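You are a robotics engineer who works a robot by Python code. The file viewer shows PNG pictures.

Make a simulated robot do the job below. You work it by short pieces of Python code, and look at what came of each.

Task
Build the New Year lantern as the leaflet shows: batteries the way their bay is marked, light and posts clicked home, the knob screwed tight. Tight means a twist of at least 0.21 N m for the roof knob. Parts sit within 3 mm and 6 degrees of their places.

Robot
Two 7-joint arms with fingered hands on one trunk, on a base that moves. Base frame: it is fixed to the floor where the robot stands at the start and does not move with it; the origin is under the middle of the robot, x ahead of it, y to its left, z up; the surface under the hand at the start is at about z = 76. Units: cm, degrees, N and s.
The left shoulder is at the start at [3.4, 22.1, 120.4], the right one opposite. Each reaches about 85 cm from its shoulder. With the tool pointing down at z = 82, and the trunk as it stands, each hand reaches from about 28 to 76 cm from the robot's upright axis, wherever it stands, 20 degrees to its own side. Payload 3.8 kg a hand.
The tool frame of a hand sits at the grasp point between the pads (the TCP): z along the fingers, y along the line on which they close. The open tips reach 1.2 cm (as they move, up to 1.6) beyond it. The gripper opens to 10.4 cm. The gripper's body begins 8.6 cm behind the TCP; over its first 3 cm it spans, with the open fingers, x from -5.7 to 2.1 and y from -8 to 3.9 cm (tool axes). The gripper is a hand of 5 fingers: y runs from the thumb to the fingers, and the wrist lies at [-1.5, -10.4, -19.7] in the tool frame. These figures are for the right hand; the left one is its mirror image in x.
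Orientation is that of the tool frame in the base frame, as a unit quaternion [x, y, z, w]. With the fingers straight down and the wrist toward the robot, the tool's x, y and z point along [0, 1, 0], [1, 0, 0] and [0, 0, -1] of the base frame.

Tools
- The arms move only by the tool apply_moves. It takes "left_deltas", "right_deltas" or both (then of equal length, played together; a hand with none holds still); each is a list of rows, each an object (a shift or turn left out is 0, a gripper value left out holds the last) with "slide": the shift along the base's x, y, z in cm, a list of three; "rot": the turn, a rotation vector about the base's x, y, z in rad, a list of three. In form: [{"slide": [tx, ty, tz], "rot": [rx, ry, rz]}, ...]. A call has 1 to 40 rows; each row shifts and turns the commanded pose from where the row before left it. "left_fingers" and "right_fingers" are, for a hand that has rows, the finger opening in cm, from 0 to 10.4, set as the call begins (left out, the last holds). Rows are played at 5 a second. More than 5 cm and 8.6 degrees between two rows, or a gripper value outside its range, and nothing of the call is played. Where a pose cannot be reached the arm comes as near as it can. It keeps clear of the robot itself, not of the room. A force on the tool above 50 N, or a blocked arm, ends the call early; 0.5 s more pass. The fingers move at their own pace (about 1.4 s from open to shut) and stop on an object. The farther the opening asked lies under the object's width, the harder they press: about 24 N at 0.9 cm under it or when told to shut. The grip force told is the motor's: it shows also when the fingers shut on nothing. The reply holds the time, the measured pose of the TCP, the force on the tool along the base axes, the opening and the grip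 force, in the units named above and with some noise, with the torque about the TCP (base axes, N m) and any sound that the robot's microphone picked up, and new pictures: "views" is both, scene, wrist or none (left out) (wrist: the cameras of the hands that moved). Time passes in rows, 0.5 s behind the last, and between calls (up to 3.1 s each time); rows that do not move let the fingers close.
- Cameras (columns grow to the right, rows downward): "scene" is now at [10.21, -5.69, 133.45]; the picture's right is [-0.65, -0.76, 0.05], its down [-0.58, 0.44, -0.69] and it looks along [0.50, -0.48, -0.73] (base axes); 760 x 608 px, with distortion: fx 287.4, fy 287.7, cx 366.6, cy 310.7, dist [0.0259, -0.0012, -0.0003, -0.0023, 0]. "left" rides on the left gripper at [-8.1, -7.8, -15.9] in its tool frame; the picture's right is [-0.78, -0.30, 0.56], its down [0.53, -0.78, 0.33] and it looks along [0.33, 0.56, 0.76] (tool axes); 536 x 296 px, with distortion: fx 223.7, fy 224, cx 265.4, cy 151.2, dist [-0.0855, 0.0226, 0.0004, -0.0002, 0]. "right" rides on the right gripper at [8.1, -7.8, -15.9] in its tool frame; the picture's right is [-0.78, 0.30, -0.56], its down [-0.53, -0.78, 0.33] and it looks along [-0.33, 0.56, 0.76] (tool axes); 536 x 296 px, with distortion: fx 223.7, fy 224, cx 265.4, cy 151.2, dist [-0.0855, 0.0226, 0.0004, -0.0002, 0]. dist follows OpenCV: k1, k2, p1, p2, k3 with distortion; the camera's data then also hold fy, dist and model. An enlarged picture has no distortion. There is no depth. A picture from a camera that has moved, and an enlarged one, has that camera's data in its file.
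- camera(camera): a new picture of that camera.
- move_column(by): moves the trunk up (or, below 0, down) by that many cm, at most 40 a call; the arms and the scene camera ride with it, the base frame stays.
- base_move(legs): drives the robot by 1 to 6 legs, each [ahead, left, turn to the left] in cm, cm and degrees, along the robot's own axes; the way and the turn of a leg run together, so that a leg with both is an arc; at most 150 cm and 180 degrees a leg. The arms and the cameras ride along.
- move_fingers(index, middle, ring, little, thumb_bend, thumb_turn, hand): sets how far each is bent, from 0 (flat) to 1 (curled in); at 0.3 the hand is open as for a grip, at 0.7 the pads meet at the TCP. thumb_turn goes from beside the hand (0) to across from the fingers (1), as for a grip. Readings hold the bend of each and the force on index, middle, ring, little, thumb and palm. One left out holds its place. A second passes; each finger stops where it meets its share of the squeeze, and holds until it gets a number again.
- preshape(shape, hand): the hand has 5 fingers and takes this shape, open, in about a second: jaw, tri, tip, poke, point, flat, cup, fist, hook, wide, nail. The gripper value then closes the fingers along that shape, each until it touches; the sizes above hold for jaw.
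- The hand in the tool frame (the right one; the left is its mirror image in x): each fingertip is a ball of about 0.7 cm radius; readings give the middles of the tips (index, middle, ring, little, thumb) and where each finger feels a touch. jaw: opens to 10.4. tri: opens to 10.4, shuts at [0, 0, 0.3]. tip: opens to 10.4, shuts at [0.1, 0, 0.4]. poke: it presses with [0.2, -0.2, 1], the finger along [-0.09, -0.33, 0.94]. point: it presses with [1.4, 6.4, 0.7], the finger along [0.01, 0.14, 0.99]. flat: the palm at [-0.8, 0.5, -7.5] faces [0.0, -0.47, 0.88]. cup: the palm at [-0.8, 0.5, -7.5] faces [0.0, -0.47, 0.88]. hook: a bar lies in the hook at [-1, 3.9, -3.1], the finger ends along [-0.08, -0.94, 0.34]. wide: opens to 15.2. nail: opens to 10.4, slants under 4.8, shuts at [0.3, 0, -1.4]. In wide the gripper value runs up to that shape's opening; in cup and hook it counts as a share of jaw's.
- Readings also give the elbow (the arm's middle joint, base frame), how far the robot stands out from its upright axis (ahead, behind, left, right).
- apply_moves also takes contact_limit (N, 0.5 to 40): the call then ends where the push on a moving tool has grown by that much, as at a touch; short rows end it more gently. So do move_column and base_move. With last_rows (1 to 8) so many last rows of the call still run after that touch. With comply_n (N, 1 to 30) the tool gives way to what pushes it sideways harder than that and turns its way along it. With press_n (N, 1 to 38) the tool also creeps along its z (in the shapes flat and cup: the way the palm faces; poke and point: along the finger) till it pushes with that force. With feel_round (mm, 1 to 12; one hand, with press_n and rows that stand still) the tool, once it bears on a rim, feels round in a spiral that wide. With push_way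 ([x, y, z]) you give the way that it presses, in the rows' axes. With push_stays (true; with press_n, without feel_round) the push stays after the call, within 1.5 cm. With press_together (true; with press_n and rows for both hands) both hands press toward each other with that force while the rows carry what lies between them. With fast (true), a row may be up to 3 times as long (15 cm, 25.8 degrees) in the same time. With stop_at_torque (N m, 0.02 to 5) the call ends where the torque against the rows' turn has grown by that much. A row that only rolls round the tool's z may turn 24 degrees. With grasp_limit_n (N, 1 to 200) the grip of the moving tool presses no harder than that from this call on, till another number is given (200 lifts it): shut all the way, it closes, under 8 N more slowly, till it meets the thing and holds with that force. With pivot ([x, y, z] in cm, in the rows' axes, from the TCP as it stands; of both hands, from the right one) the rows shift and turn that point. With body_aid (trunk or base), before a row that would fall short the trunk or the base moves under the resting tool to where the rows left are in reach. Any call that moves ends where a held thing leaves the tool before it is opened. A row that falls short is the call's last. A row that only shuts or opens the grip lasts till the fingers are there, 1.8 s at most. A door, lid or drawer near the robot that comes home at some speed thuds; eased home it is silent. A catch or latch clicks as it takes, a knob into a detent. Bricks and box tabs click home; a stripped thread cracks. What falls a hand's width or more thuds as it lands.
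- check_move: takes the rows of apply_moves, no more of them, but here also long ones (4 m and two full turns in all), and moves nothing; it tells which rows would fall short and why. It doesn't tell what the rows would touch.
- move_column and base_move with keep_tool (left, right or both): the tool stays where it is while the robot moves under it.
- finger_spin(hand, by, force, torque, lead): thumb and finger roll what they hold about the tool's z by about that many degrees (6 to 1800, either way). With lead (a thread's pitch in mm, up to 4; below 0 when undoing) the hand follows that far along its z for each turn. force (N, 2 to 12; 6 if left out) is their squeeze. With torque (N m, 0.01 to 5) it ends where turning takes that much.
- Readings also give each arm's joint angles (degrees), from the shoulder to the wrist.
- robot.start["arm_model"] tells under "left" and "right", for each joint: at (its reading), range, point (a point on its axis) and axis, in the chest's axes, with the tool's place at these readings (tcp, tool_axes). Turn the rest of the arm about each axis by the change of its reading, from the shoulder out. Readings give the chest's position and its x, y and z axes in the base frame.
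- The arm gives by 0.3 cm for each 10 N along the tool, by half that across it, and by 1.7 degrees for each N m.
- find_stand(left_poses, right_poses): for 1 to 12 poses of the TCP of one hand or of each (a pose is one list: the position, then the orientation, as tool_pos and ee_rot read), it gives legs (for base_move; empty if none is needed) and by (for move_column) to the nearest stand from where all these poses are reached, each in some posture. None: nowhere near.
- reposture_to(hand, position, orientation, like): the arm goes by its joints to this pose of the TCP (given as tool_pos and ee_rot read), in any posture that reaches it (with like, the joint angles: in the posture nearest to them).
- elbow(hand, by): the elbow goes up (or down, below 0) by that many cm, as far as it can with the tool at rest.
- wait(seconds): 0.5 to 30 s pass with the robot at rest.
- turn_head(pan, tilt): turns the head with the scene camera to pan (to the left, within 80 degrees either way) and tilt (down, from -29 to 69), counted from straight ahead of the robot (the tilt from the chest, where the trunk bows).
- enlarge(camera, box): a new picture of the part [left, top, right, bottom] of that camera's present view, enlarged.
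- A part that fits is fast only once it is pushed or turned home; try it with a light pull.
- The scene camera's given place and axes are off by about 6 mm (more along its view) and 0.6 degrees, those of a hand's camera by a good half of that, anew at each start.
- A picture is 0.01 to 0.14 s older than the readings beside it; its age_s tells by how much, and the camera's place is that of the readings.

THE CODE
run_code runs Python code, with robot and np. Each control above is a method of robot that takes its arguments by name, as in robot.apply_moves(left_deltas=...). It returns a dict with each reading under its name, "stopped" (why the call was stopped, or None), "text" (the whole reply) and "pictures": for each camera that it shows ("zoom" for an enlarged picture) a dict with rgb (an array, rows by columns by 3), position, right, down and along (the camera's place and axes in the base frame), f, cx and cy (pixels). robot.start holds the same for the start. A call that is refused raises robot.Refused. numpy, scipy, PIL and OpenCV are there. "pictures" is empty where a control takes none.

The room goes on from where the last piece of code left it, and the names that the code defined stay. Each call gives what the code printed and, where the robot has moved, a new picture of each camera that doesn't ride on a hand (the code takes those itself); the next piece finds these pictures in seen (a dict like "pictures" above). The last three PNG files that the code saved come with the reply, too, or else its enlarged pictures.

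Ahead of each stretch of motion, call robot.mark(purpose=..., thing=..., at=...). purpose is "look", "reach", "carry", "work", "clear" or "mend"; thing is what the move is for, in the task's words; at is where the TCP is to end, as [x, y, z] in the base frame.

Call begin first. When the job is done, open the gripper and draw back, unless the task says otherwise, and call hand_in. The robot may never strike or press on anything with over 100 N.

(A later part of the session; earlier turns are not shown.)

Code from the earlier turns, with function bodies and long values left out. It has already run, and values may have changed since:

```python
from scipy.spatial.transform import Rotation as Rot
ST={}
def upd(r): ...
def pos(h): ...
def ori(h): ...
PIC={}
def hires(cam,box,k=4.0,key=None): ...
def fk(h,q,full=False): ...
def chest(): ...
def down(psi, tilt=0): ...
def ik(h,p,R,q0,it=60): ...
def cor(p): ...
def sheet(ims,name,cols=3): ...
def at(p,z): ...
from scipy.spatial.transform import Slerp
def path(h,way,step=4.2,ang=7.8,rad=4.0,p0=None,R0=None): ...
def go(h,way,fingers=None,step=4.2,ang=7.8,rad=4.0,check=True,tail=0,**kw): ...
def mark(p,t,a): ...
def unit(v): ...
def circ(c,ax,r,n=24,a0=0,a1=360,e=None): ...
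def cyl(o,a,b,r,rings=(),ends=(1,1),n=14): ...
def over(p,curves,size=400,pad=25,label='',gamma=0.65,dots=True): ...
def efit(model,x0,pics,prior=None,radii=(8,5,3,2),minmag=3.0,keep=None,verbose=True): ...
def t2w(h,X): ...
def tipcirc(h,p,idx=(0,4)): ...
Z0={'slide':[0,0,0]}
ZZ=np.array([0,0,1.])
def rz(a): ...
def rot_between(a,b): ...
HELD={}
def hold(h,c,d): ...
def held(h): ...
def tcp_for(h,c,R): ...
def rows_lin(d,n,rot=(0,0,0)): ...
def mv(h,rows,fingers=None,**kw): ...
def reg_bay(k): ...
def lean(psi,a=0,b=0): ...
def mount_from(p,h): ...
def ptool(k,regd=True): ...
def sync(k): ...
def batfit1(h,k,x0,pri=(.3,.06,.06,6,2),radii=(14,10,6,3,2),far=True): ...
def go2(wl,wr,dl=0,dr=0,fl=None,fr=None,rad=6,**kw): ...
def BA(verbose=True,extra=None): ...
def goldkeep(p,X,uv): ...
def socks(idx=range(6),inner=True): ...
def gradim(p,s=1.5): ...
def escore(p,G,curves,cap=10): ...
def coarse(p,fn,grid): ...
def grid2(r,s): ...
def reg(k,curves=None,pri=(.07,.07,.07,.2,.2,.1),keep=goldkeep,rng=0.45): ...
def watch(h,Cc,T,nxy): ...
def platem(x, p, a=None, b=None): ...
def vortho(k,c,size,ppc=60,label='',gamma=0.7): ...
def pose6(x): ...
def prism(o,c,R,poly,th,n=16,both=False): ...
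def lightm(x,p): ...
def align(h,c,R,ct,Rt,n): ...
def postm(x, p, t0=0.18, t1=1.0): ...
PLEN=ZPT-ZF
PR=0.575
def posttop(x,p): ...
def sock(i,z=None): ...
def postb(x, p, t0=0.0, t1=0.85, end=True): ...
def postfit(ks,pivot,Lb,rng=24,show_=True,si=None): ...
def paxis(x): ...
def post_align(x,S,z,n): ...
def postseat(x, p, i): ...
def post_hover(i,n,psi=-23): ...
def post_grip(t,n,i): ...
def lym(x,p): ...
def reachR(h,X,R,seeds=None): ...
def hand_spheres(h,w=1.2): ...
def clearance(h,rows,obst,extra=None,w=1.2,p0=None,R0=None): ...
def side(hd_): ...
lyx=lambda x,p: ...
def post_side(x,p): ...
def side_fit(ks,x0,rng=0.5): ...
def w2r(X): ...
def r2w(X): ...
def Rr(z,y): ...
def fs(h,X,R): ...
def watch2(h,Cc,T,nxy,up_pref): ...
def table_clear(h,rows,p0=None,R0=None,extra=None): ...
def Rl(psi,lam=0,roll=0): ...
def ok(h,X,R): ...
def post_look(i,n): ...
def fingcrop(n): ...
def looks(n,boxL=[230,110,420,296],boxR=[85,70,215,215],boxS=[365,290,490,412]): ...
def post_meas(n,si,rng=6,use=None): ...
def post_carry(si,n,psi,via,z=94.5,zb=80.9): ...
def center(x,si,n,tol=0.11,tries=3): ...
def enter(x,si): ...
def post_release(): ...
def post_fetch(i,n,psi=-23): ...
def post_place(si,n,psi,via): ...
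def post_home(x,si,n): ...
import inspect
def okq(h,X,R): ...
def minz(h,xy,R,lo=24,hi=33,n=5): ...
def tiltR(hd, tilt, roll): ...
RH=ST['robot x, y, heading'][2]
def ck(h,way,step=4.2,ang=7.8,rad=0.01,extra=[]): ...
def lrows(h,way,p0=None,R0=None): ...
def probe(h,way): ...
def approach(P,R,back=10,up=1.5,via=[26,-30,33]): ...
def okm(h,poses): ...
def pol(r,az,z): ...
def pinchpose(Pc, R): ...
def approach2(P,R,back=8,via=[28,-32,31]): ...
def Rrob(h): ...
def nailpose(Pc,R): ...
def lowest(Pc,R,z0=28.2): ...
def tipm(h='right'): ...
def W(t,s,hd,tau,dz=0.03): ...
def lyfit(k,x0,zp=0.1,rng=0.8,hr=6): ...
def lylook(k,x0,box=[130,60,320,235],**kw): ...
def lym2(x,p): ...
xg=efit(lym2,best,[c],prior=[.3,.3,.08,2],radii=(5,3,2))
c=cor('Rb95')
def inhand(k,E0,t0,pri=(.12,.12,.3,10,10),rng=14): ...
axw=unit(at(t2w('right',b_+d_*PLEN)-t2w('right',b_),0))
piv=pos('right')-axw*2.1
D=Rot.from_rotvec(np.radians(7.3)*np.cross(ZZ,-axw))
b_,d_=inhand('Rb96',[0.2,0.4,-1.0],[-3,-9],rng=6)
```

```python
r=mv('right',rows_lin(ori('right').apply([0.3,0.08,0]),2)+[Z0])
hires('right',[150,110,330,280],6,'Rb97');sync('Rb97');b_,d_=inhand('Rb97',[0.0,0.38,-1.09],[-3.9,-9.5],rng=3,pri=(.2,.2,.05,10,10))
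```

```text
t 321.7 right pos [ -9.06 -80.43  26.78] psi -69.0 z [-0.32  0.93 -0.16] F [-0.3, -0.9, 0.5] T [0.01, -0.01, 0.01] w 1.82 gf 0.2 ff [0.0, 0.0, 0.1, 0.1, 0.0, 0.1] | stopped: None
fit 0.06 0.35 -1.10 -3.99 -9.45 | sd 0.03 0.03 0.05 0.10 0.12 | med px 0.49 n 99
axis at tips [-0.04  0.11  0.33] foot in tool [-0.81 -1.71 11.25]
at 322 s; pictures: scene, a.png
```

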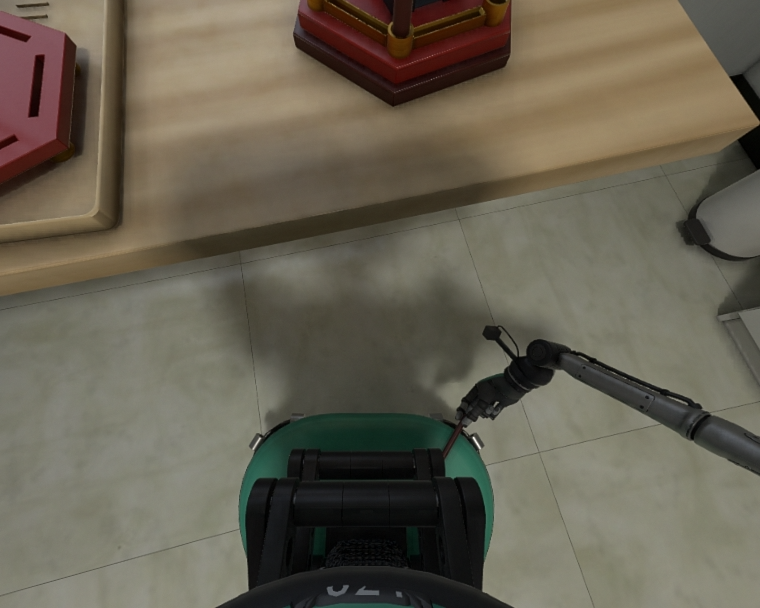

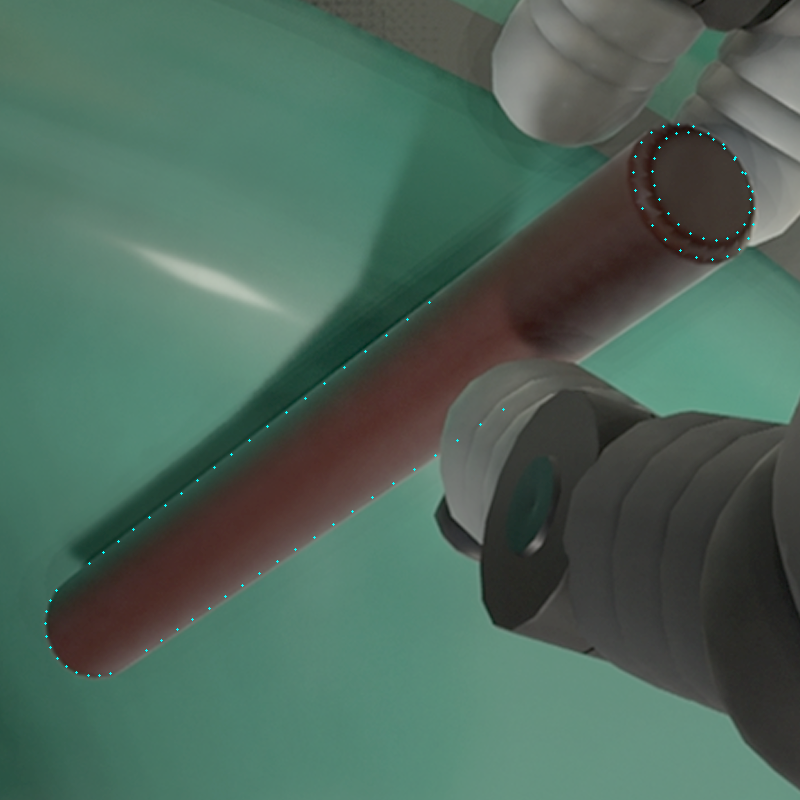

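```python
r=mv('right',[Z0]*5,fingers=0.2,grasp_limit_n=10);print(ST['right_touch'],ST['right_fingertips'])
hires('right',[150,110,330,280],6,'Rb98');sync('Rb98');b_,d_=inhand('Rb98',[0.0,0.3,-1.09],[-3.9,-9.5],rng=8,pri=(.2,.2,.05,10,10));print('tail',w2r(t2w('right',b_)),'head',w2r(t2w('right',b_+d_*PLEN)))
```

```text
t 323.5 right pos [ -9.06 -80.39  26.8 ] psi -68.4 z [-0.32  0.94 -0.16] F [0.2, 0.2, -0.1] T [0.02, 0.0, 0.01] w 0.61 gf 10.0 ff [3.9, 4.9, 0.1, 0.1, 8.0, 0.1] | stopped: None
[[0.6, 0.4, 0.32], [-0.64, 0.46, 0.33], None, None, [0.05, -0.46, 0.32]] [[0.93, 0.66, 0.29], [-0.92, 0.87, 0.38], [-2.55, -0.55, -6.36], [-3.59, -0.63, -6.83], [0.08, -0.87, 0.13]]
fit -0.16 0.45 -1.11 -1.68 -9.73 | sd 0.03 0.03 0.05 0.11 0.12 | med px 0.67 n 98
axis at tips [-0.2   0.2   0.33] foot in tool [-0.52 -1.67 11.25]
tail [ 13.   -14.95  26.69] head [ 22.99 -22.55  26.58]
at 324 s; pictures: scene, a.png
```

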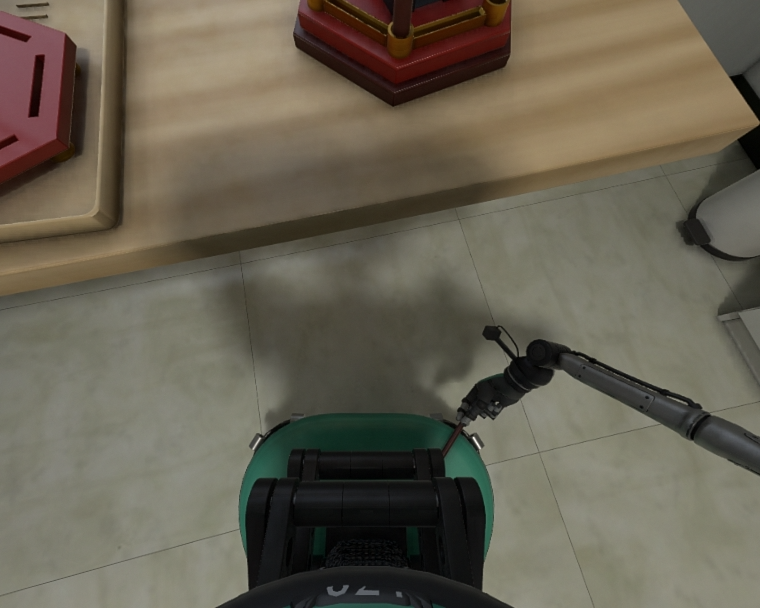

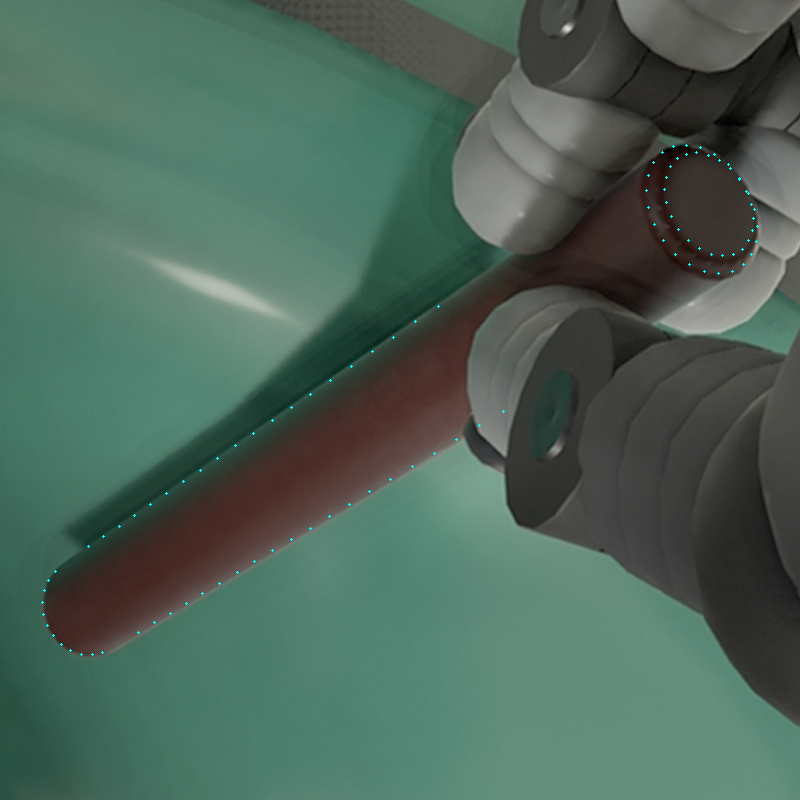

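```python
HELD['right']=(b_,d_)
p=w2r(pos('right'));axr=rz(-RH).apply(axw)
def postR(psi,d=None):
    d=HELD['right'][1] if d is None else d
    R_=down(psi);return rot_between(R_.apply(d),ZZ)*R_
RT=postR(RH+25)
sl=Slerp([0,1],Rot.concatenate([ori('right'),RT]))
way=[(r2w(p+[0,0,1.5]+axr*0.5),None),(r2w(p+axr*6+[0,0,4]),sl(0.08)),(r2w([28,-31,39]),sl(0.5)),(r2w([28,-36,46]),RT)]
rows=path('right',way,3,6,2);print(len(rows),robot.check_move(right_deltas=rows)['text'][:250],table_clear('right',rows))
P_=pos('right');R_=ori('right')
for rw in rows:
    P_=P_+rw['slide'];R_=Rot.from_rotvec(rw['rot'])*R_;f=w2r(P_+R_.apply(b_));print(f.round(1),end=' ')
```

```text
21 every row is in reach
right fingertips at the last pose, as now bent (base frame): [[-10.9, -94.9, 45.8], [-11.0, -96.7, 45.8], [-13.8, -98.2, 52.0], [-14.1, -99.3, 52.5], [-12.6, -95.5, 45.6]] (16.0, 9, 32)
[ 13.5 -15.3  28.1] [ 15.3 -17.   28.8] [ 17.1 -18.8  29.3] [ 17.6 -20.1  29.5] [ 17.7 -21.4  29.7] [ 17.9 -22.6  29.8] [ 18.2 -23.8  30. ] [ 18.6 -25.   30.2] [ 19.1 -26.2  30.4] [ 19.7 -27.4  30.7] [ 20.4 -28.5  30.9] [ 21.  -29.5  31.1] [ 21.8 -30.4  31.2] [ 22.5 -31.3  31.4] [ 23.4 -32.2  31.7] [ 24.3 -33.   32.1] [ 25.2 -33.8  32.6] [ 26.2 -34.6  33.1] [ 27.2 -35.3  33.8] [ 28.  -35.8  34.3] [ 28.3 -36.1  34.6]
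at 324 s; pictures: scene
```

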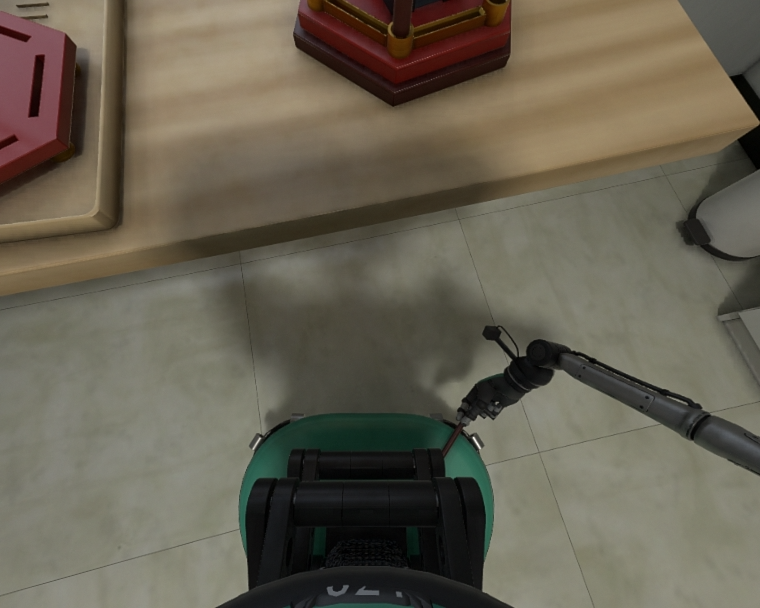

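```python
mark('carry','post',way[-1][0])
r=mv('right',rows_lin(way[0][0]-pos('right'),3)+[Z0]*2);print(ST['right_touch'],ST['right_fingertips'])
hires('right',[150,110,330,280],6,'Rb99');sync('Rb99');b2,d2=inhand('Rb99',[-0.16,0.45,-1.11],[-1.7,-9.7],rng=5,pri=(.2,.2,.05,10,10))
ff=ST['right_finger forces']
if min(ff[0],ff[1])>3 and np.linalg.norm(b2-b_)<0.8:
    r=go('right',way[1:],step=3,ang=6,rad=2);print(ST['right_touch'],ST['right_fingertips'],w2r(ST['right_elbow']))
```

```text
t 324.6 right pos [ -8.85 -80.83  28.29] psi -69.4 z [-0.32  0.93 -0.16] F [-1.0, 0.2, -0.2] T [0.02, 0.01, -0.01] w 0.6 gf 9.8 ff [4.5, 5.4, 0.1, 0.0, 7.5, 0.1] | stopped: None
[[0.54, 0.41, 0.26], [-0.6, 0.54, 0.28], None, None, [0.05, -0.41, 0.35]] [[0.87, 0.64, 0.5], [-0.87, 0.73, 0.3], [-2.5, -0.49, -6.52], [-3.72, -0.59, -7.01], [0.08, -0.87, 0.13]]
fit -0.15 0.41 -1.13 -2.06 -8.55 | sd 0.03 0.03 0.05 0.10 0.12 | med px 0.73 n 98
axis at tips [-0.21  0.19  0.33] foot in tool [-0.6  -1.46 11.27]
t 329.1 right pos [-11.62 -95.87  45.98] psi -7.7 z [ 0.18  0.01 -0.98] F [0.7, -0.5, 0.5] T [0.01, -0.02, 0.01] w 0.52 gf 10.0 ff [3.6, 5.9, 0.0, 0.0, 7.4, 0.1] | stopped: None
[[0.35, 0.48, 0.39], [-0.57, 0.61, 0.29], None, None, [-0.07, -0.37, 0.34]] [[0.92, 0.58, 0.25], [-0.89, 0.91, 0.41], [-2.5, -0.49, -6.52], [-3.72, -0.59, -7.01], [-0.01, -0.94, 0.16]] [ -5.49 -42.77  87.85]
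at 329 s; pictures: scene, a.png
```

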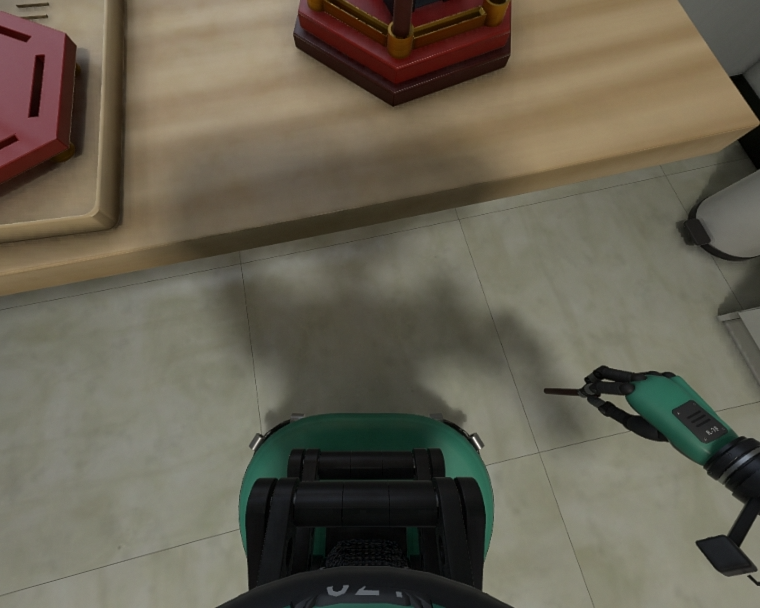

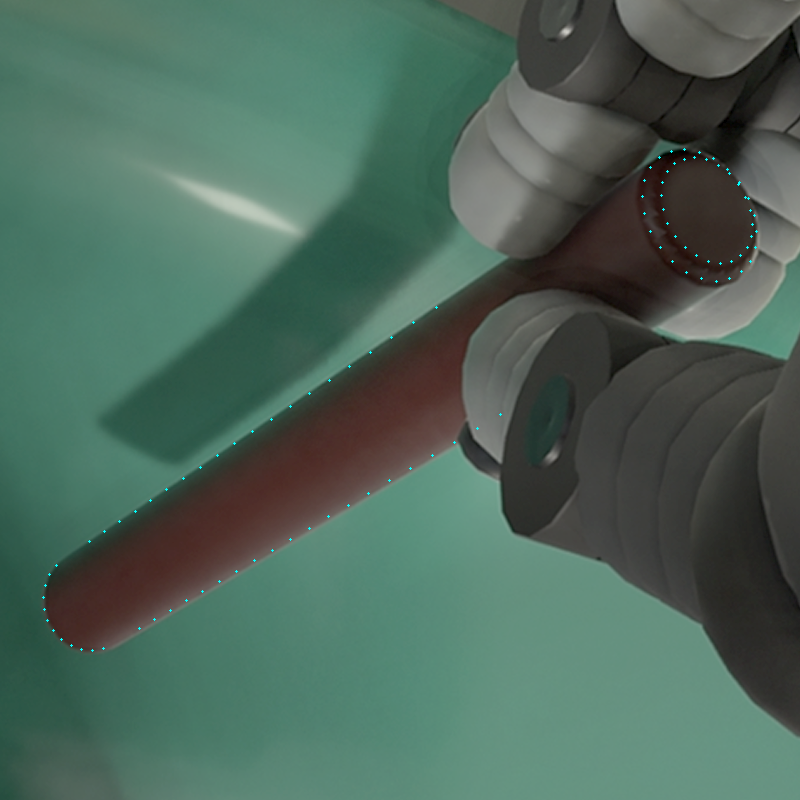

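```python
mark('carry','post',pos('right')+[0,0,27.6])
r=upd(robot.move_column(by=27.6));print(r['stopped'],ST['time'],w2r(pos('right')),w2r(pos('left')),ST['trunk travel left (down, up)'],w2r(ST['chest position']),ST['right_finger forces'],ST['right_fingertips'],ST['right_joint angles'],ST['left_joint angles'])
hires('right',[150,110,330,280],6,'Rb100');sync('Rb100');b2,d2=inhand('Rb100',[-0.16,0.45,-1.11],[-2,-8.5],rng=6,pri=(.2,.2,.05,10,10))
RT2=postR(RH+25,d2)
way=[(r2w([29,-38,90]),None),(r2w([36,-34,97]),RT2),(r2w([44,-28,96]),None)]
rows=path('right',way);print(len(rows),robot.check_move(right_deltas=rows)['text'][:300],table_clear('right',rows,extra=np.array([[*b2,0.6]])))
```

```text
None 330.7 [ 28.   -36.1   54.52] [ 58.17  10.03 110.82] [-8.8, 36.8] [  6.85  -0.19 100.14] [3.6, 6.9, 0.0, 0.0, 8.2, 0.0] [[0.92, 0.58, 0.25], [-0.95, 0.87, 0.3], [-2.5, -0.49, -6.52], [-3.72, -0.59, -7.01], [-0.01, -0.94, 0.16]] [110.5, 127.5, -146.9, 123.4, -40.0, 10.1, 82.9] [105.4, 30.5, -36.4, 110.9, 46.9, -102.7, 41.0]
fit -0.25 0.47 -1.12 -0.75 -9.06 | sd 0.03 0.03 0.05 0.11 0.13 | med px 0.49 n 97
axis at tips [-0.27  0.24  0.33] foot in tool [-0.41 -1.51 11.27]
15 right hand would fall short: row 5, 6, 7, 8, 9, 10, 11, 12, 13, 14 (row 5: joint 2, 4 at its end (1 is at the shoulder); short by 1.1 cm and 0.0 degrees; another posture of the arm reaches the last pose; with body_aid the robot looks for a place from which the rows are in reach)
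right fingertips at  (8.3, 14, 34)
at 331 s; pictures: scene, a.png
```

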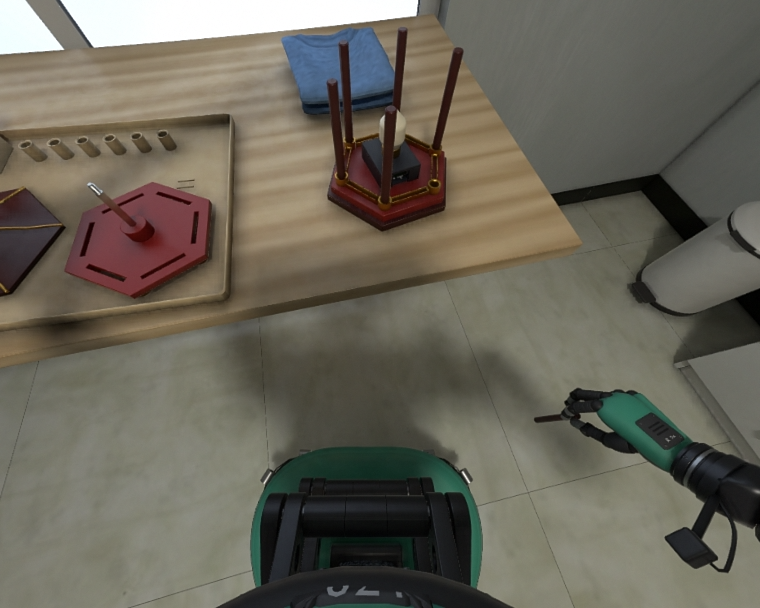

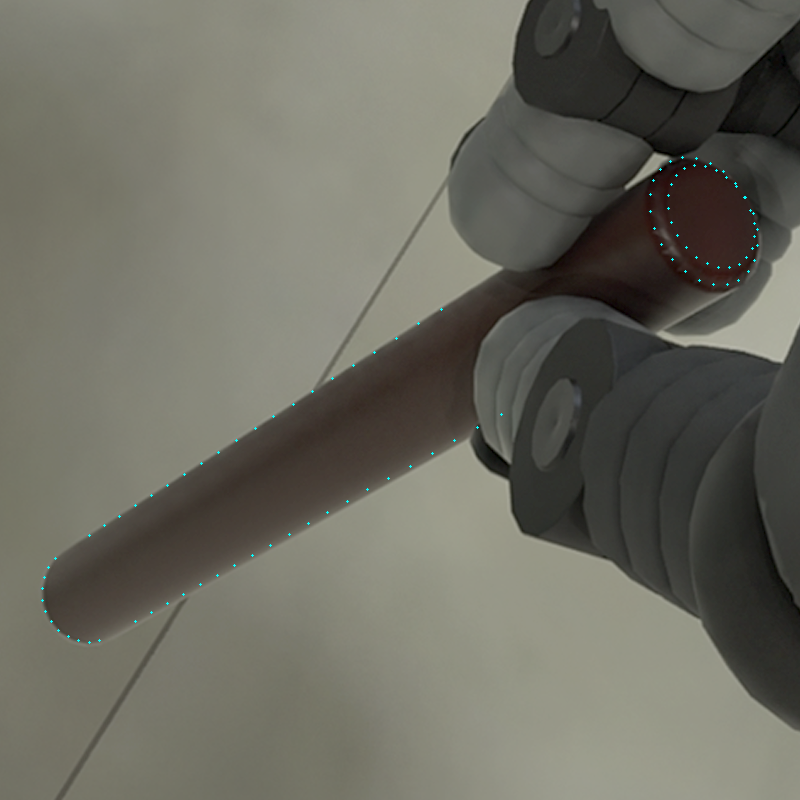

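```python
HELD['right']=(b2,d2)
q0=np.array(ST['right_joint angles']);cp,cR=chest()
def ikw(h,P,R,q,it=80): return ik(h,cR.T@(np.array(P)-cp),cR.T@R.as_matrix(),q,it)
def fkw(h,q):
    x_,Rx,Pj,Ax=fk(h,q,True);return cp+cR@x_,Rot.from_matrix(cR@Rx),cp+Pj@cR.T
print(w2r(fkw('right',q0)[0]),w2r(fkw('right',q0)[2][3]),w2r(ST['right_elbow']))
for X in ([34,-50,62],[36,-55,70],[30,-60,70],[25,-60,60],[36,-42,56],[28,-36,42],[36,-48,50]):
    for psi in (25,0,-25):
        R_=postR(RH+psi)
        w=[(r2w(X),R_),(r2w([X[0],X[1],92]),None),(r2w([44,-35,96]),postR(RH+25))]
        print(X,psi,robot.check_move(right_deltas=lrows('right',w))['text'].split('\n')[0][:150])
```

```text
[ 27.93 -36.04  54.5 ] [ -5.83 -46.46  96.21] [ -5.54 -46.39  96.  ]
[34, -50, 62] 25 every row is in reach
[34, -50, 62] 0 every row is in reach
[34, -50, 62] -25 every row is in reach
[36, -55, 70] 25 every row is in reach
[36, -55, 70] 0 every row is in reach
[36, -55, 70] -25 every row is in reach
[30, -60, 70] 25 every row is in reach
[30, -60, 70] 0 every row is in reach
[30, -60, 70] -25 right hand would fall short: row 2, 3 (row 2: joint 2 at its end (1 is at the shoulder); short by 14.3 cm and 0.0 degrees; another posture of the arm 
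[25, -60, 60] 25 every row is in reach
[25, -60, 60] 0 right hand would fall short: row 2, 3 (row 2: joint 2 at its end (1 is at the shoulder); short by 14.3 cm and 0.0 degrees; another posture of the arm 
[25, -60, 60] -25 right hand would fall short: row 2, 3 (row 2: joint 2 at its end (1 is at the shoulder); short by 19.3 cm and 0.0 degrees; another posture of the arm 
[36, -42, 56] 25 every row is in reach
[36, -42, 56] 0 right hand would fall short: row 2 (row 2: joint 4 at its end (1 is at the shoulder); short by 15.8 cm and 0.0 degrees; another posture of the arm rea
[36, -42, 56] -25 right hand would fall short: row 2, 3 (row 2: joint 4 at its end (1 is at the shoulder); short by 26.5 cm and 0.0 degrees; another posture of the arm 
[28, -36, 42] 25 right hand would fall short: row 2, 3 (row 2: joint 4 at its end (1 is at the shoulder); short by 23.5 cm and 0.0 degrees; another posture of the arm 
[28, -36, 42] 0 right hand would fall short: row 2, 3 (row 2: joint 4 at its end (1 is at the shoulder); short by 30.6 cm and 0.0 degrees; another posture of the arm 
[28, -36, 42] -25 right hand would fall short: row 2, 3 (row 2: joint 4 at its end (1 is at the shoulder); short by 34.0 cm and 0.0 degrees; another posture of the arm 
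[36, -48, 50] 25 every row is in reach
[36, -48, 50] 0 every row is in reach
[36, -48, 50] -25 right hand would fall short: row 2, 3 (row 2: joint 2, 4, 5 at its end (1 is at the shoulder); short by 16.4 cm and 0.0 degrees; another posture of th
at 331 s; pictures: scene
```

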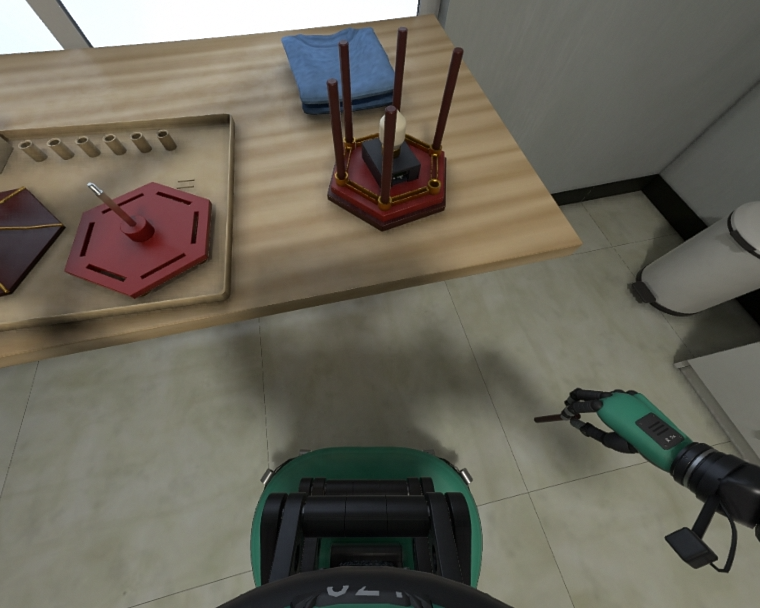

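```python
RT2=postR(RH+20)
way=[(r2w([35,-50,60]),RT2),(r2w([37,-48,78]),None)]
print(table_clear('right',path('right',way),extra=np.array([[*b2,0.6]])))
mark('carry','post',way[-1][0]+[0,0,19])
r=go('right',way,rad=6);print(ST['right_joint angles'],w2r(ST['right_elbow']),ST['right_fingertips'])
r=upd(robot.move_column(by=19));print(r['stopped'],ST['time'],w2r(pos('right')),w2r(pos('left')),ST['trunk travel left (down, up)'],w2r(ST['chest position']),ST['right_finger forces'],ST['right_fingertips'],ST['right_joint angles'],ST['left_joint angles'])
```

```text
(10.6, 7, 12)
t 333.3 right pos [ -10.46 -110.57   78.23] psi -12.5 z [ 0.16 -0.02 -0.99] F [0.5, 0.1, -0.3] T [0.02, 0.01, 0.02] w 0.44 gf 10.1 ff [3.5, 6.3, 0.1, 0.0, 7.0, 0.1] | stopped: None
[82.1, 133.2, -82.4, 122.8, -38.8, 34.5, 121.8] [ -4.66 -45.64 107.32] [[0.95, 0.66, 0.41], [-0.95, 0.87, 0.3], [-2.5, -0.49, -6.52], [-3.72, -0.59, -7.01], [-0.01, -0.94, 0.16]]
None 336.2 [ 36.99 -47.84  96.95] [ 58.02   9.94 129.9 ] [-27.8, 17.8] [ -0.48  -0.15 120.63] [3.3, 6.3, 0.0, 0.0, 7.0, 0.0] [[0.95, 0.66, 0.41], [-0.95, 0.87, 0.3], [-2.5, -0.49, -6.52], [-3.72, -0.59, -7.01], [-0.01, -0.94, 0.16]] [29.9, 124.4, -60.3, 114.3, -3.3, 22.2, 96.7] [82.6, 21.8, -31.5, 99.8, 34.9, -96.8, 29.8]
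at 336 s; pictures: scene
```

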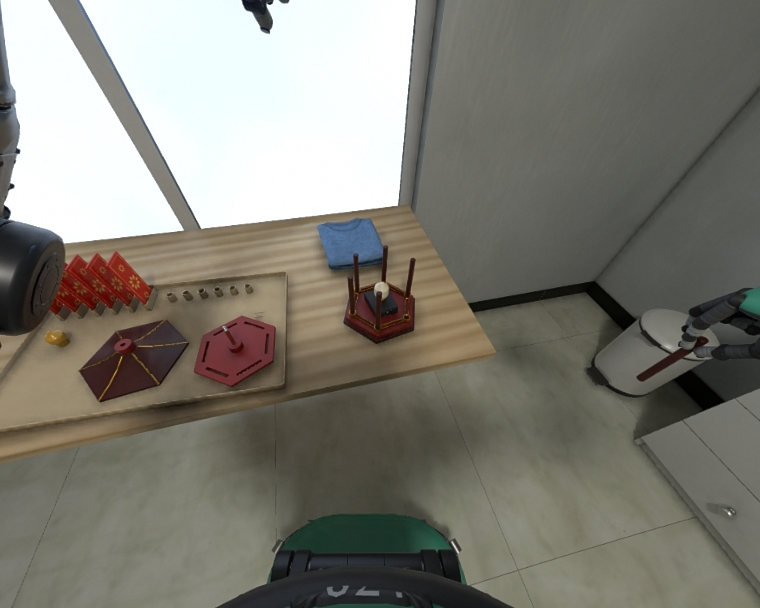

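```python
mark('carry','post',pos('right')+[17.7,-1,0])
dv=w2r([1.4,-51.1,0]);print(dv)
r=upd(robot.base_move(legs=[[float(dv[0]),float(dv[1]),0]]));print(r['stopped'],ST['robot x, y, heading'],ST['time'],ST['right_finger forces'],ST['right_fingertips'])
RO=np.array([*ST['robot x, y, heading'][:2],0.]);RH=ST['robot x, y, heading'][2]
hires('scene',[365,280,490,412],6,'S101');reg('S101',pri=(.2,.2,.2,.6,.6,.1),rng=1.2)
c=cor('S101');over(c,socks(),800).save('b.png')
hires('right',[150,110,330,280],6,'Rb101');sync('Rb101');b2,d2=inhand('Rb101',[-0.25,0.47,-1.12],[-1,-9],rng=6,pri=(.2,.2,.05,10,10));HELD['right']=(b2,d2)
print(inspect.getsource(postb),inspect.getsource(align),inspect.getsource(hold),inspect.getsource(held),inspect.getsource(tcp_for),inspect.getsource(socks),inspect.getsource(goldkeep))
```

```text
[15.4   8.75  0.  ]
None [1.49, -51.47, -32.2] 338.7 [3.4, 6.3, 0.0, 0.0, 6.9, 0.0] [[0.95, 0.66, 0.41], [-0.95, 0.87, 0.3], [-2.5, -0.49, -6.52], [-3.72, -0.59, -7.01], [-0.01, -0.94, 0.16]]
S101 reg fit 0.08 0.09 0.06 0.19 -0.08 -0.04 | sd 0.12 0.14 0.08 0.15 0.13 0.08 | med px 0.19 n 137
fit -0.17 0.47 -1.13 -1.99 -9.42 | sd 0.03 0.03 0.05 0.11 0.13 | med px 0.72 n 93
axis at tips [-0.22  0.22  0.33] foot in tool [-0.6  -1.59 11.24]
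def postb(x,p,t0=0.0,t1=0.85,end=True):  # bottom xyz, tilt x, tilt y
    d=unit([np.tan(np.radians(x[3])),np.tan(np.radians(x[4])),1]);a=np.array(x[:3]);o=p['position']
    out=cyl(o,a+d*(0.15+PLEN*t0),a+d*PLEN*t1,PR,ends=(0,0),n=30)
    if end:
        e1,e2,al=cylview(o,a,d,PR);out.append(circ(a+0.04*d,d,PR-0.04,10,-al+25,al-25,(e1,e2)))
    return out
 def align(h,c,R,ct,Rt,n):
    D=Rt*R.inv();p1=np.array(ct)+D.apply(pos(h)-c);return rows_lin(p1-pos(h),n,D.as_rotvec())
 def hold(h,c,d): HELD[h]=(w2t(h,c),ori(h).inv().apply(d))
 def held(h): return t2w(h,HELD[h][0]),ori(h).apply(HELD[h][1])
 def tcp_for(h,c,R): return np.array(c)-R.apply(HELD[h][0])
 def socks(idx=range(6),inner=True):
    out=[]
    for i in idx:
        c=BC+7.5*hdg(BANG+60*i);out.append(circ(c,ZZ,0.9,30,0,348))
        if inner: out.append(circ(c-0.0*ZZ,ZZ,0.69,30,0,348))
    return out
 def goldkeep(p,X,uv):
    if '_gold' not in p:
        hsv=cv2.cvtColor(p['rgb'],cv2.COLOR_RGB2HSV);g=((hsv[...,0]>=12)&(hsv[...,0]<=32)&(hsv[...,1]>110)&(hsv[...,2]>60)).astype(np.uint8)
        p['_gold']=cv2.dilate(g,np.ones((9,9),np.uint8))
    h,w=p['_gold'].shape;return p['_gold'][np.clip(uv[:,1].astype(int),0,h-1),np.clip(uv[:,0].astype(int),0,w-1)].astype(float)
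at 339 s; pictures: scene, b.png, a.png
```

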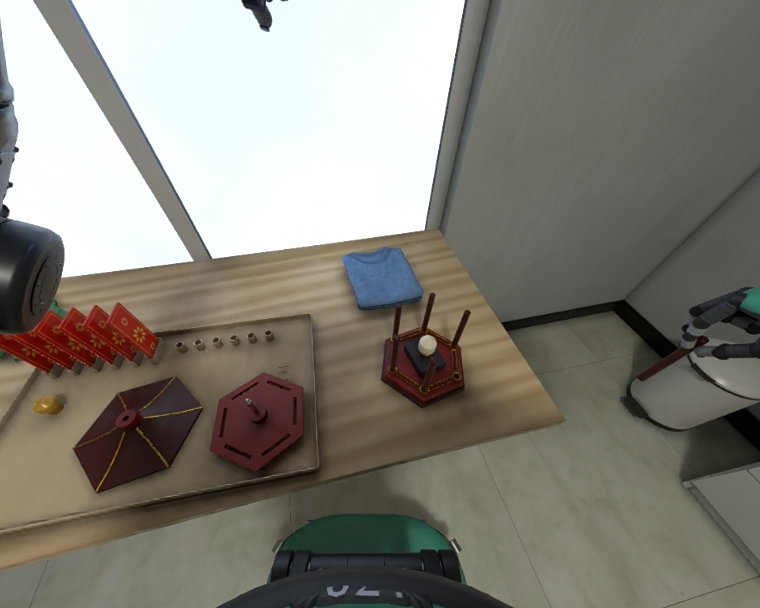

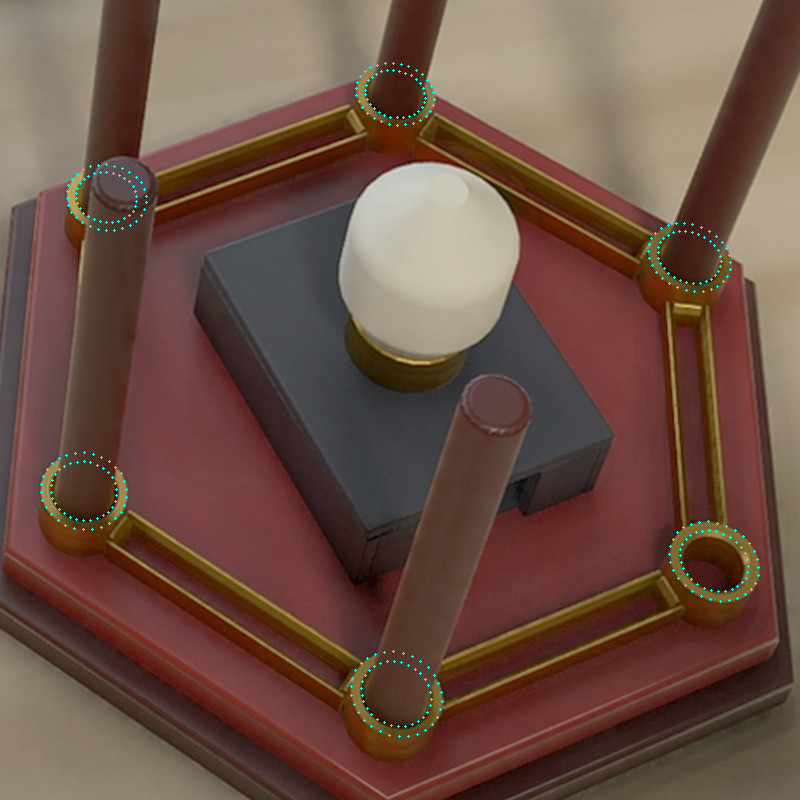

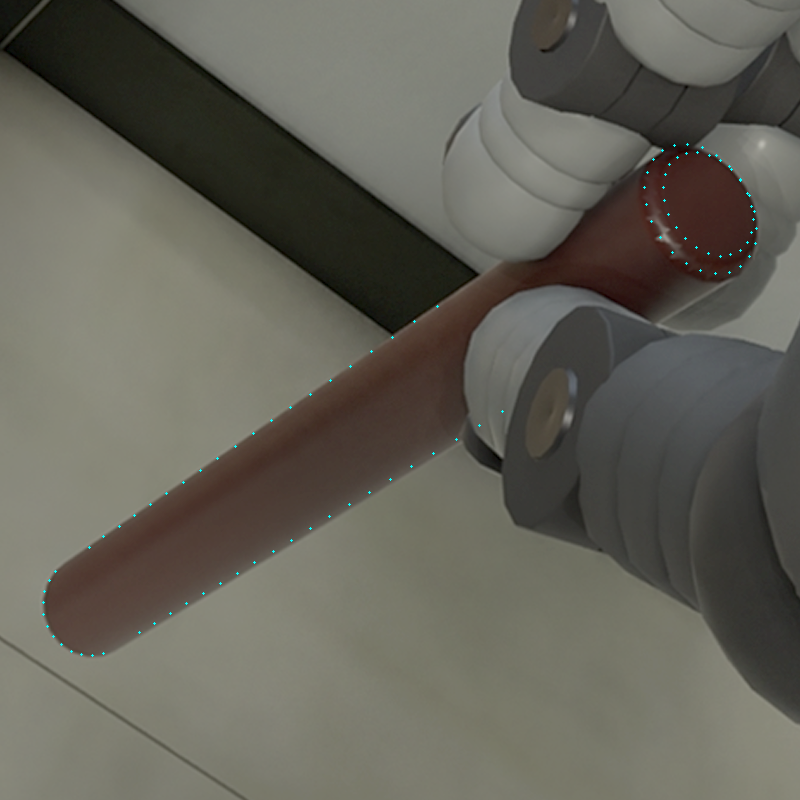

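```python
def post_measR(n,si,rng=6,box=[150,110,330,290]):
    hires('right',box,6,'R%s'%n);hires('scene',[365,280,490,412],6,'S%s'%n);reg('S%s'%n,pri=(.15,.15,.15,.4,.4,.1),rng=0.6);reg('R%s'%n,pri=(.15,.15,.15,.4,.4,.2),rng=0.8)
    ks=['R%s'%n,'S%s'%n];b,d=held('right');ps=[cor(k) for k in ks];Gs=[gradim(p) for p in ps];piv=b+d*11.0;t0=np.degrees(np.arctan(d[:2]/d[2]));best=(-1,)
    def mod(x,p):
        out=postb(x,p,0,0.8 if p['cam']!='right' else 0.72)
        if p['cam']=='right': out.append(circ(x[:3]+paxis(x)*PLEN,paxis(x),0.46,24,0,345))
        return out
    for g in grid2(rng,0.5):
        t=t0+g;dd=paxis(np.r_[0,0,0,t]);x=np.r_[piv-dd*11.0,t];s=sum(escore(p,G,postb(x,p,0,0.75,False)) for p,G in zip(ps,Gs))
        if s>best[0]:best=(s,x)
    x=efit(mod,best[1],ps,prior=[.5,.5,.12,3,3],radii=(12,8,5,3,2))
    sheet([over(p,mod(x,p)+socks([si]),750,pad=30) for p in ps],'a.png',2)
    hold('right',x[:3],paxis(x));print('bottom-socket',x[:3]-sock(si),'tilt',x[3:],'in tool',*HELD['right']);return x
S=sock(3);Rt=postR(-8)
way=[(tcp_for('right',at(S+[-1,-1.3,0],84.5),Rt),Rt),(tcp_for('right',at(S,81.0),Rt),None)]
print(robot.check_move(right_deltas=path('right',way+[(tcp_for('right',at(S,78),Rt),None)],3,6,3))['text'][:200])
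mark('carry','post',tcp_for('right',at(S,78.44),Rt))
r=go('right',way,step=3,ang=6,rad=3,tail=1);print(ST['right_joint angles'],w2r(ST['right_elbow']),ST['right_touch'])
x=post_measR(102,3)
```

```text
every row is in reach
right fingertips at the last pose, as now bent (base frame): [[26.9, -87.2, 89.1], [27.0, -89.0, 89.2], [24.3, -90.5, 95.6], [23.9, -91.7, 96.0], [25.3, -87.9, 89.0]]
t 341.7 right pos [ 26.02 -88.05  92.4 ] psi -8.3 z [ 0.17  0.01 -0.99] F [0.1, -0.1, -0.6] T [0.0, -0.01, -0.03] w 0.24 gf 10.3 ff [4.2, 8.7, 0.1, 0.1, 8.4, 0.0] | stopped: None
[-30.2, 128.9, 6.1, 138.3, 5.8, -26.9, 111.4] [ 16.1  -44.35 133.99] [[0.34, 0.4, 0.38], [-0.56, 0.56, 0.5], None, None, [-0.01, -0.38, 0.31]]
S102 reg fit 0.06 0.06 0.07 0.16 -0.07 -0.05 | sd 0.11 0.11 0.07 0.12 0.11 0.08 | med px 0.23 n 126
R102 reg fit -0.04 -0.04 0.01 0.30 0.10 -0.06 | sd 0.12 0.11 0.05 0.05 0.07 0.05 | med px 0.24 n 114
fit 26.34 -87.83 81.12 0.47 -2.12 | sd 0.02 0.02 0.04 0.11 0.12 | med px 0.50 n 161
bottom-socket [0.12 0.49 1.5 ] tilt [ 0.47 -2.12] in tool [-0.22 -1.81 11.14] [-0.    0.18 -0.98]
at 342 s; pictures: scene, a.png
```

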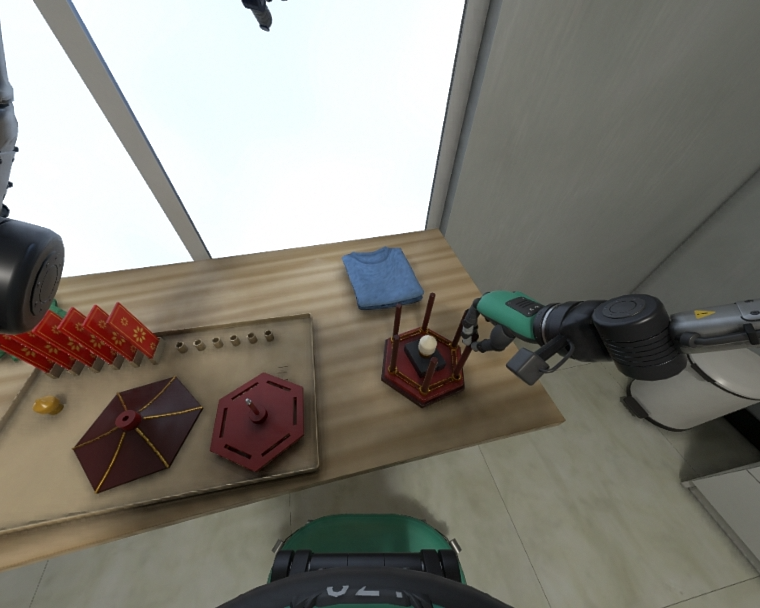

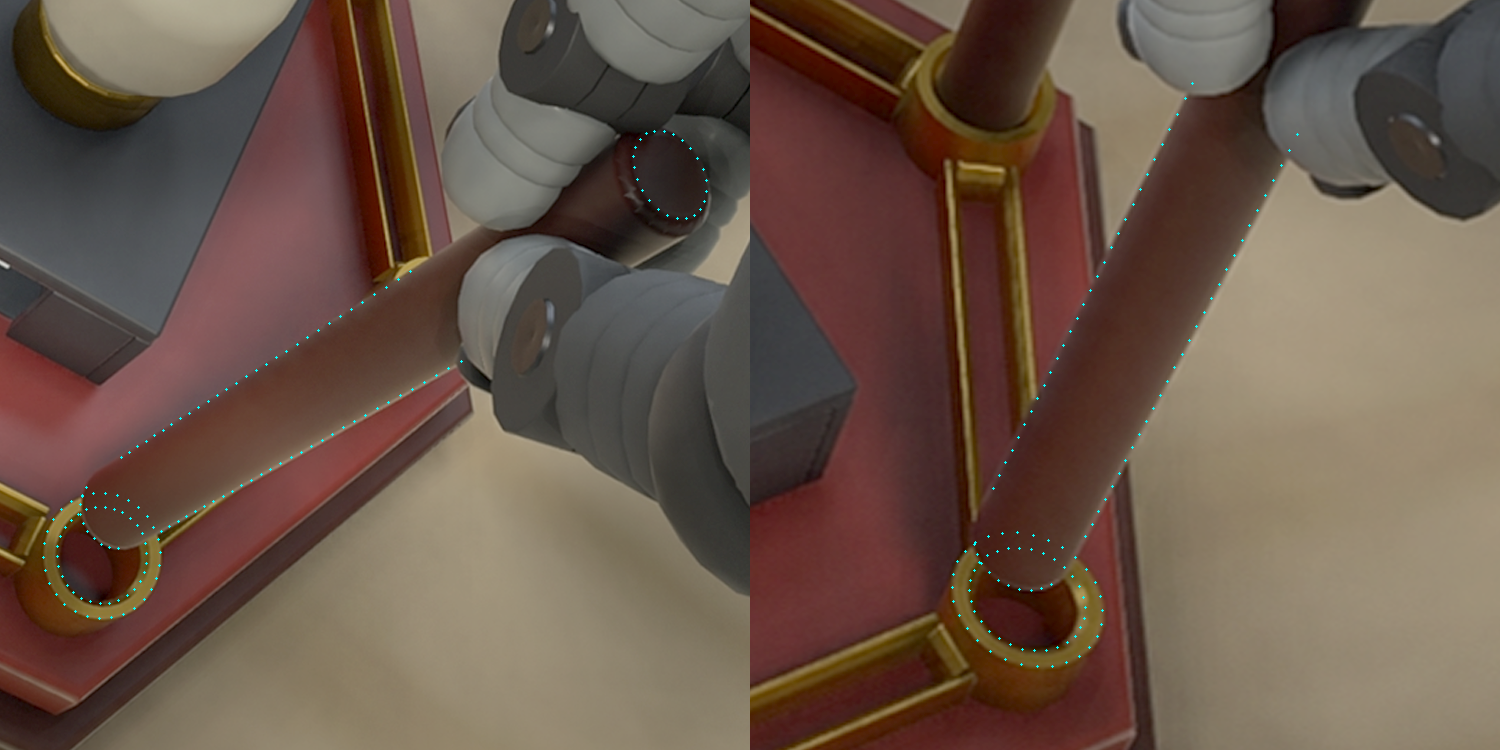

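```python
D=rot_between(paxis(x),ZZ)
r=mv('right',align('right',np.array(x[:3]),Rot.identity(),at(S,79.95),D,4)+[Z0]*2)
x=post_measR(103,3,rng=2.5)
for j in range(2):
    e=(S-x[:3])[:2]
    if np.linalg.norm(e)<0.09: break
    mv('right',rows_lin([e[0]*0.85,e[1]*0.85,0],2)+[Z0]);x=post_measR('103_%d'%j,3,rng=2)
```

```text
t 342.9 right pos [ 25.78 -87.96  91.19] psi -8.0 z [ 0.17 -0.02 -0.98] F [-0.2, -0.2, -0.3] T [0.02, -0.03, -0.02] w 0.28 gf 9.9 ff [3.5, 9.5, 0.0, 0.1, 9.1, 0.0] | stopped: None
S103 reg fit 0.06 0.05 0.06 0.15 -0.07 -0.05 | sd 0.11 0.12 0.07 0.12 0.11 0.08 | med px 0.23 n 120
R103 reg fit -0.09 -0.08 0.04 0.26 0.06 -0.03 | sd 0.11 0.11 0.05 0.05 0.06 0.05 | med px 0.27 n 117
fit 26.22 -88.13 80.00 0.13 -0.38 | sd 0.02 0.02 0.04 0.12 0.13 | med px 0.49 n 161
bottom-socket [-0.    0.19  0.38] tilt [ 0.13 -0.38] in tool [-0.18 -1.83 11.1 ] [-0.    0.18 -0.98]
t 343.6 right pos [ 25.85 -88.17  91.24] psi -8.0 z [ 0.18 -0.02 -0.98] F [0.1, 0.6, -0.9] T [-0.01, -0.04, -0.02] w 0.25 gf 7.0 ff [1.9, 7.0, 0.0, 0.0, 5.5, 0.1] | stopped: None
S103_0 reg fit 0.06 0.06 0.07 0.15 -0.07 -0.05 | sd 0.11 0.11 0.07 0.12 0.11 0.08 | med px 0.22 n 126
R103_0 reg fit -0.09 -0.06 0.07 0.27 0.18 -0.05 | sd 0.12 0.11 0.05 0.05 0.06 0.05 | med px 0.25 n 110
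fit 26.49 -88.68 80.10 -1.31 1.71 | sd 0.02 0.02 0.04 0.11 0.11 | med px 0.33 n 160
bottom-socket [ 0.27 -0.36  0.48] tilt [-1.31  1.71] in tool [-0.51 -1.55 11.1 ] [ 0.03  0.15 -0.99]
t 344.5 right pos [ 25.74 -87.87  91.18] psi -8.0 z [ 0.18 -0.02 -0.98] F [0.1, -0.5, -1.4] T [0.0, 0.01, -0.01] w 0.38 gf 7.4 ff [2.0, 6.7, 0.0, 0.0, 5.5, 0.0] | stopped: None
S103_1 reg fit 0.06 0.05 0.07 0.14 -0.07 -0.05 | sd 0.11 0.12 0.07 0.12 0.11 0.08 | med px 0.22 n 123
R103_1 reg fit -0.09 -0.06 0.11 0.23 0.01 -0.04 | sd 0.11 0.11 0.05 0.05 0.06 0.05 | med px 0.26 n 123
fit 26.07 -88.37 80.06 -0.28 1.71 | sd 0.02 0.02 0.04 0.12 0.11 | med px 0.30 n 161
bottom-socket [-0.15 -0.05  0.44] tilt [-0.28  1.71] in tool [-0.51 -1.76 11.01] [ 0.03  0.17 -0.99]
at 344 s; pictures: scene, a.png
```

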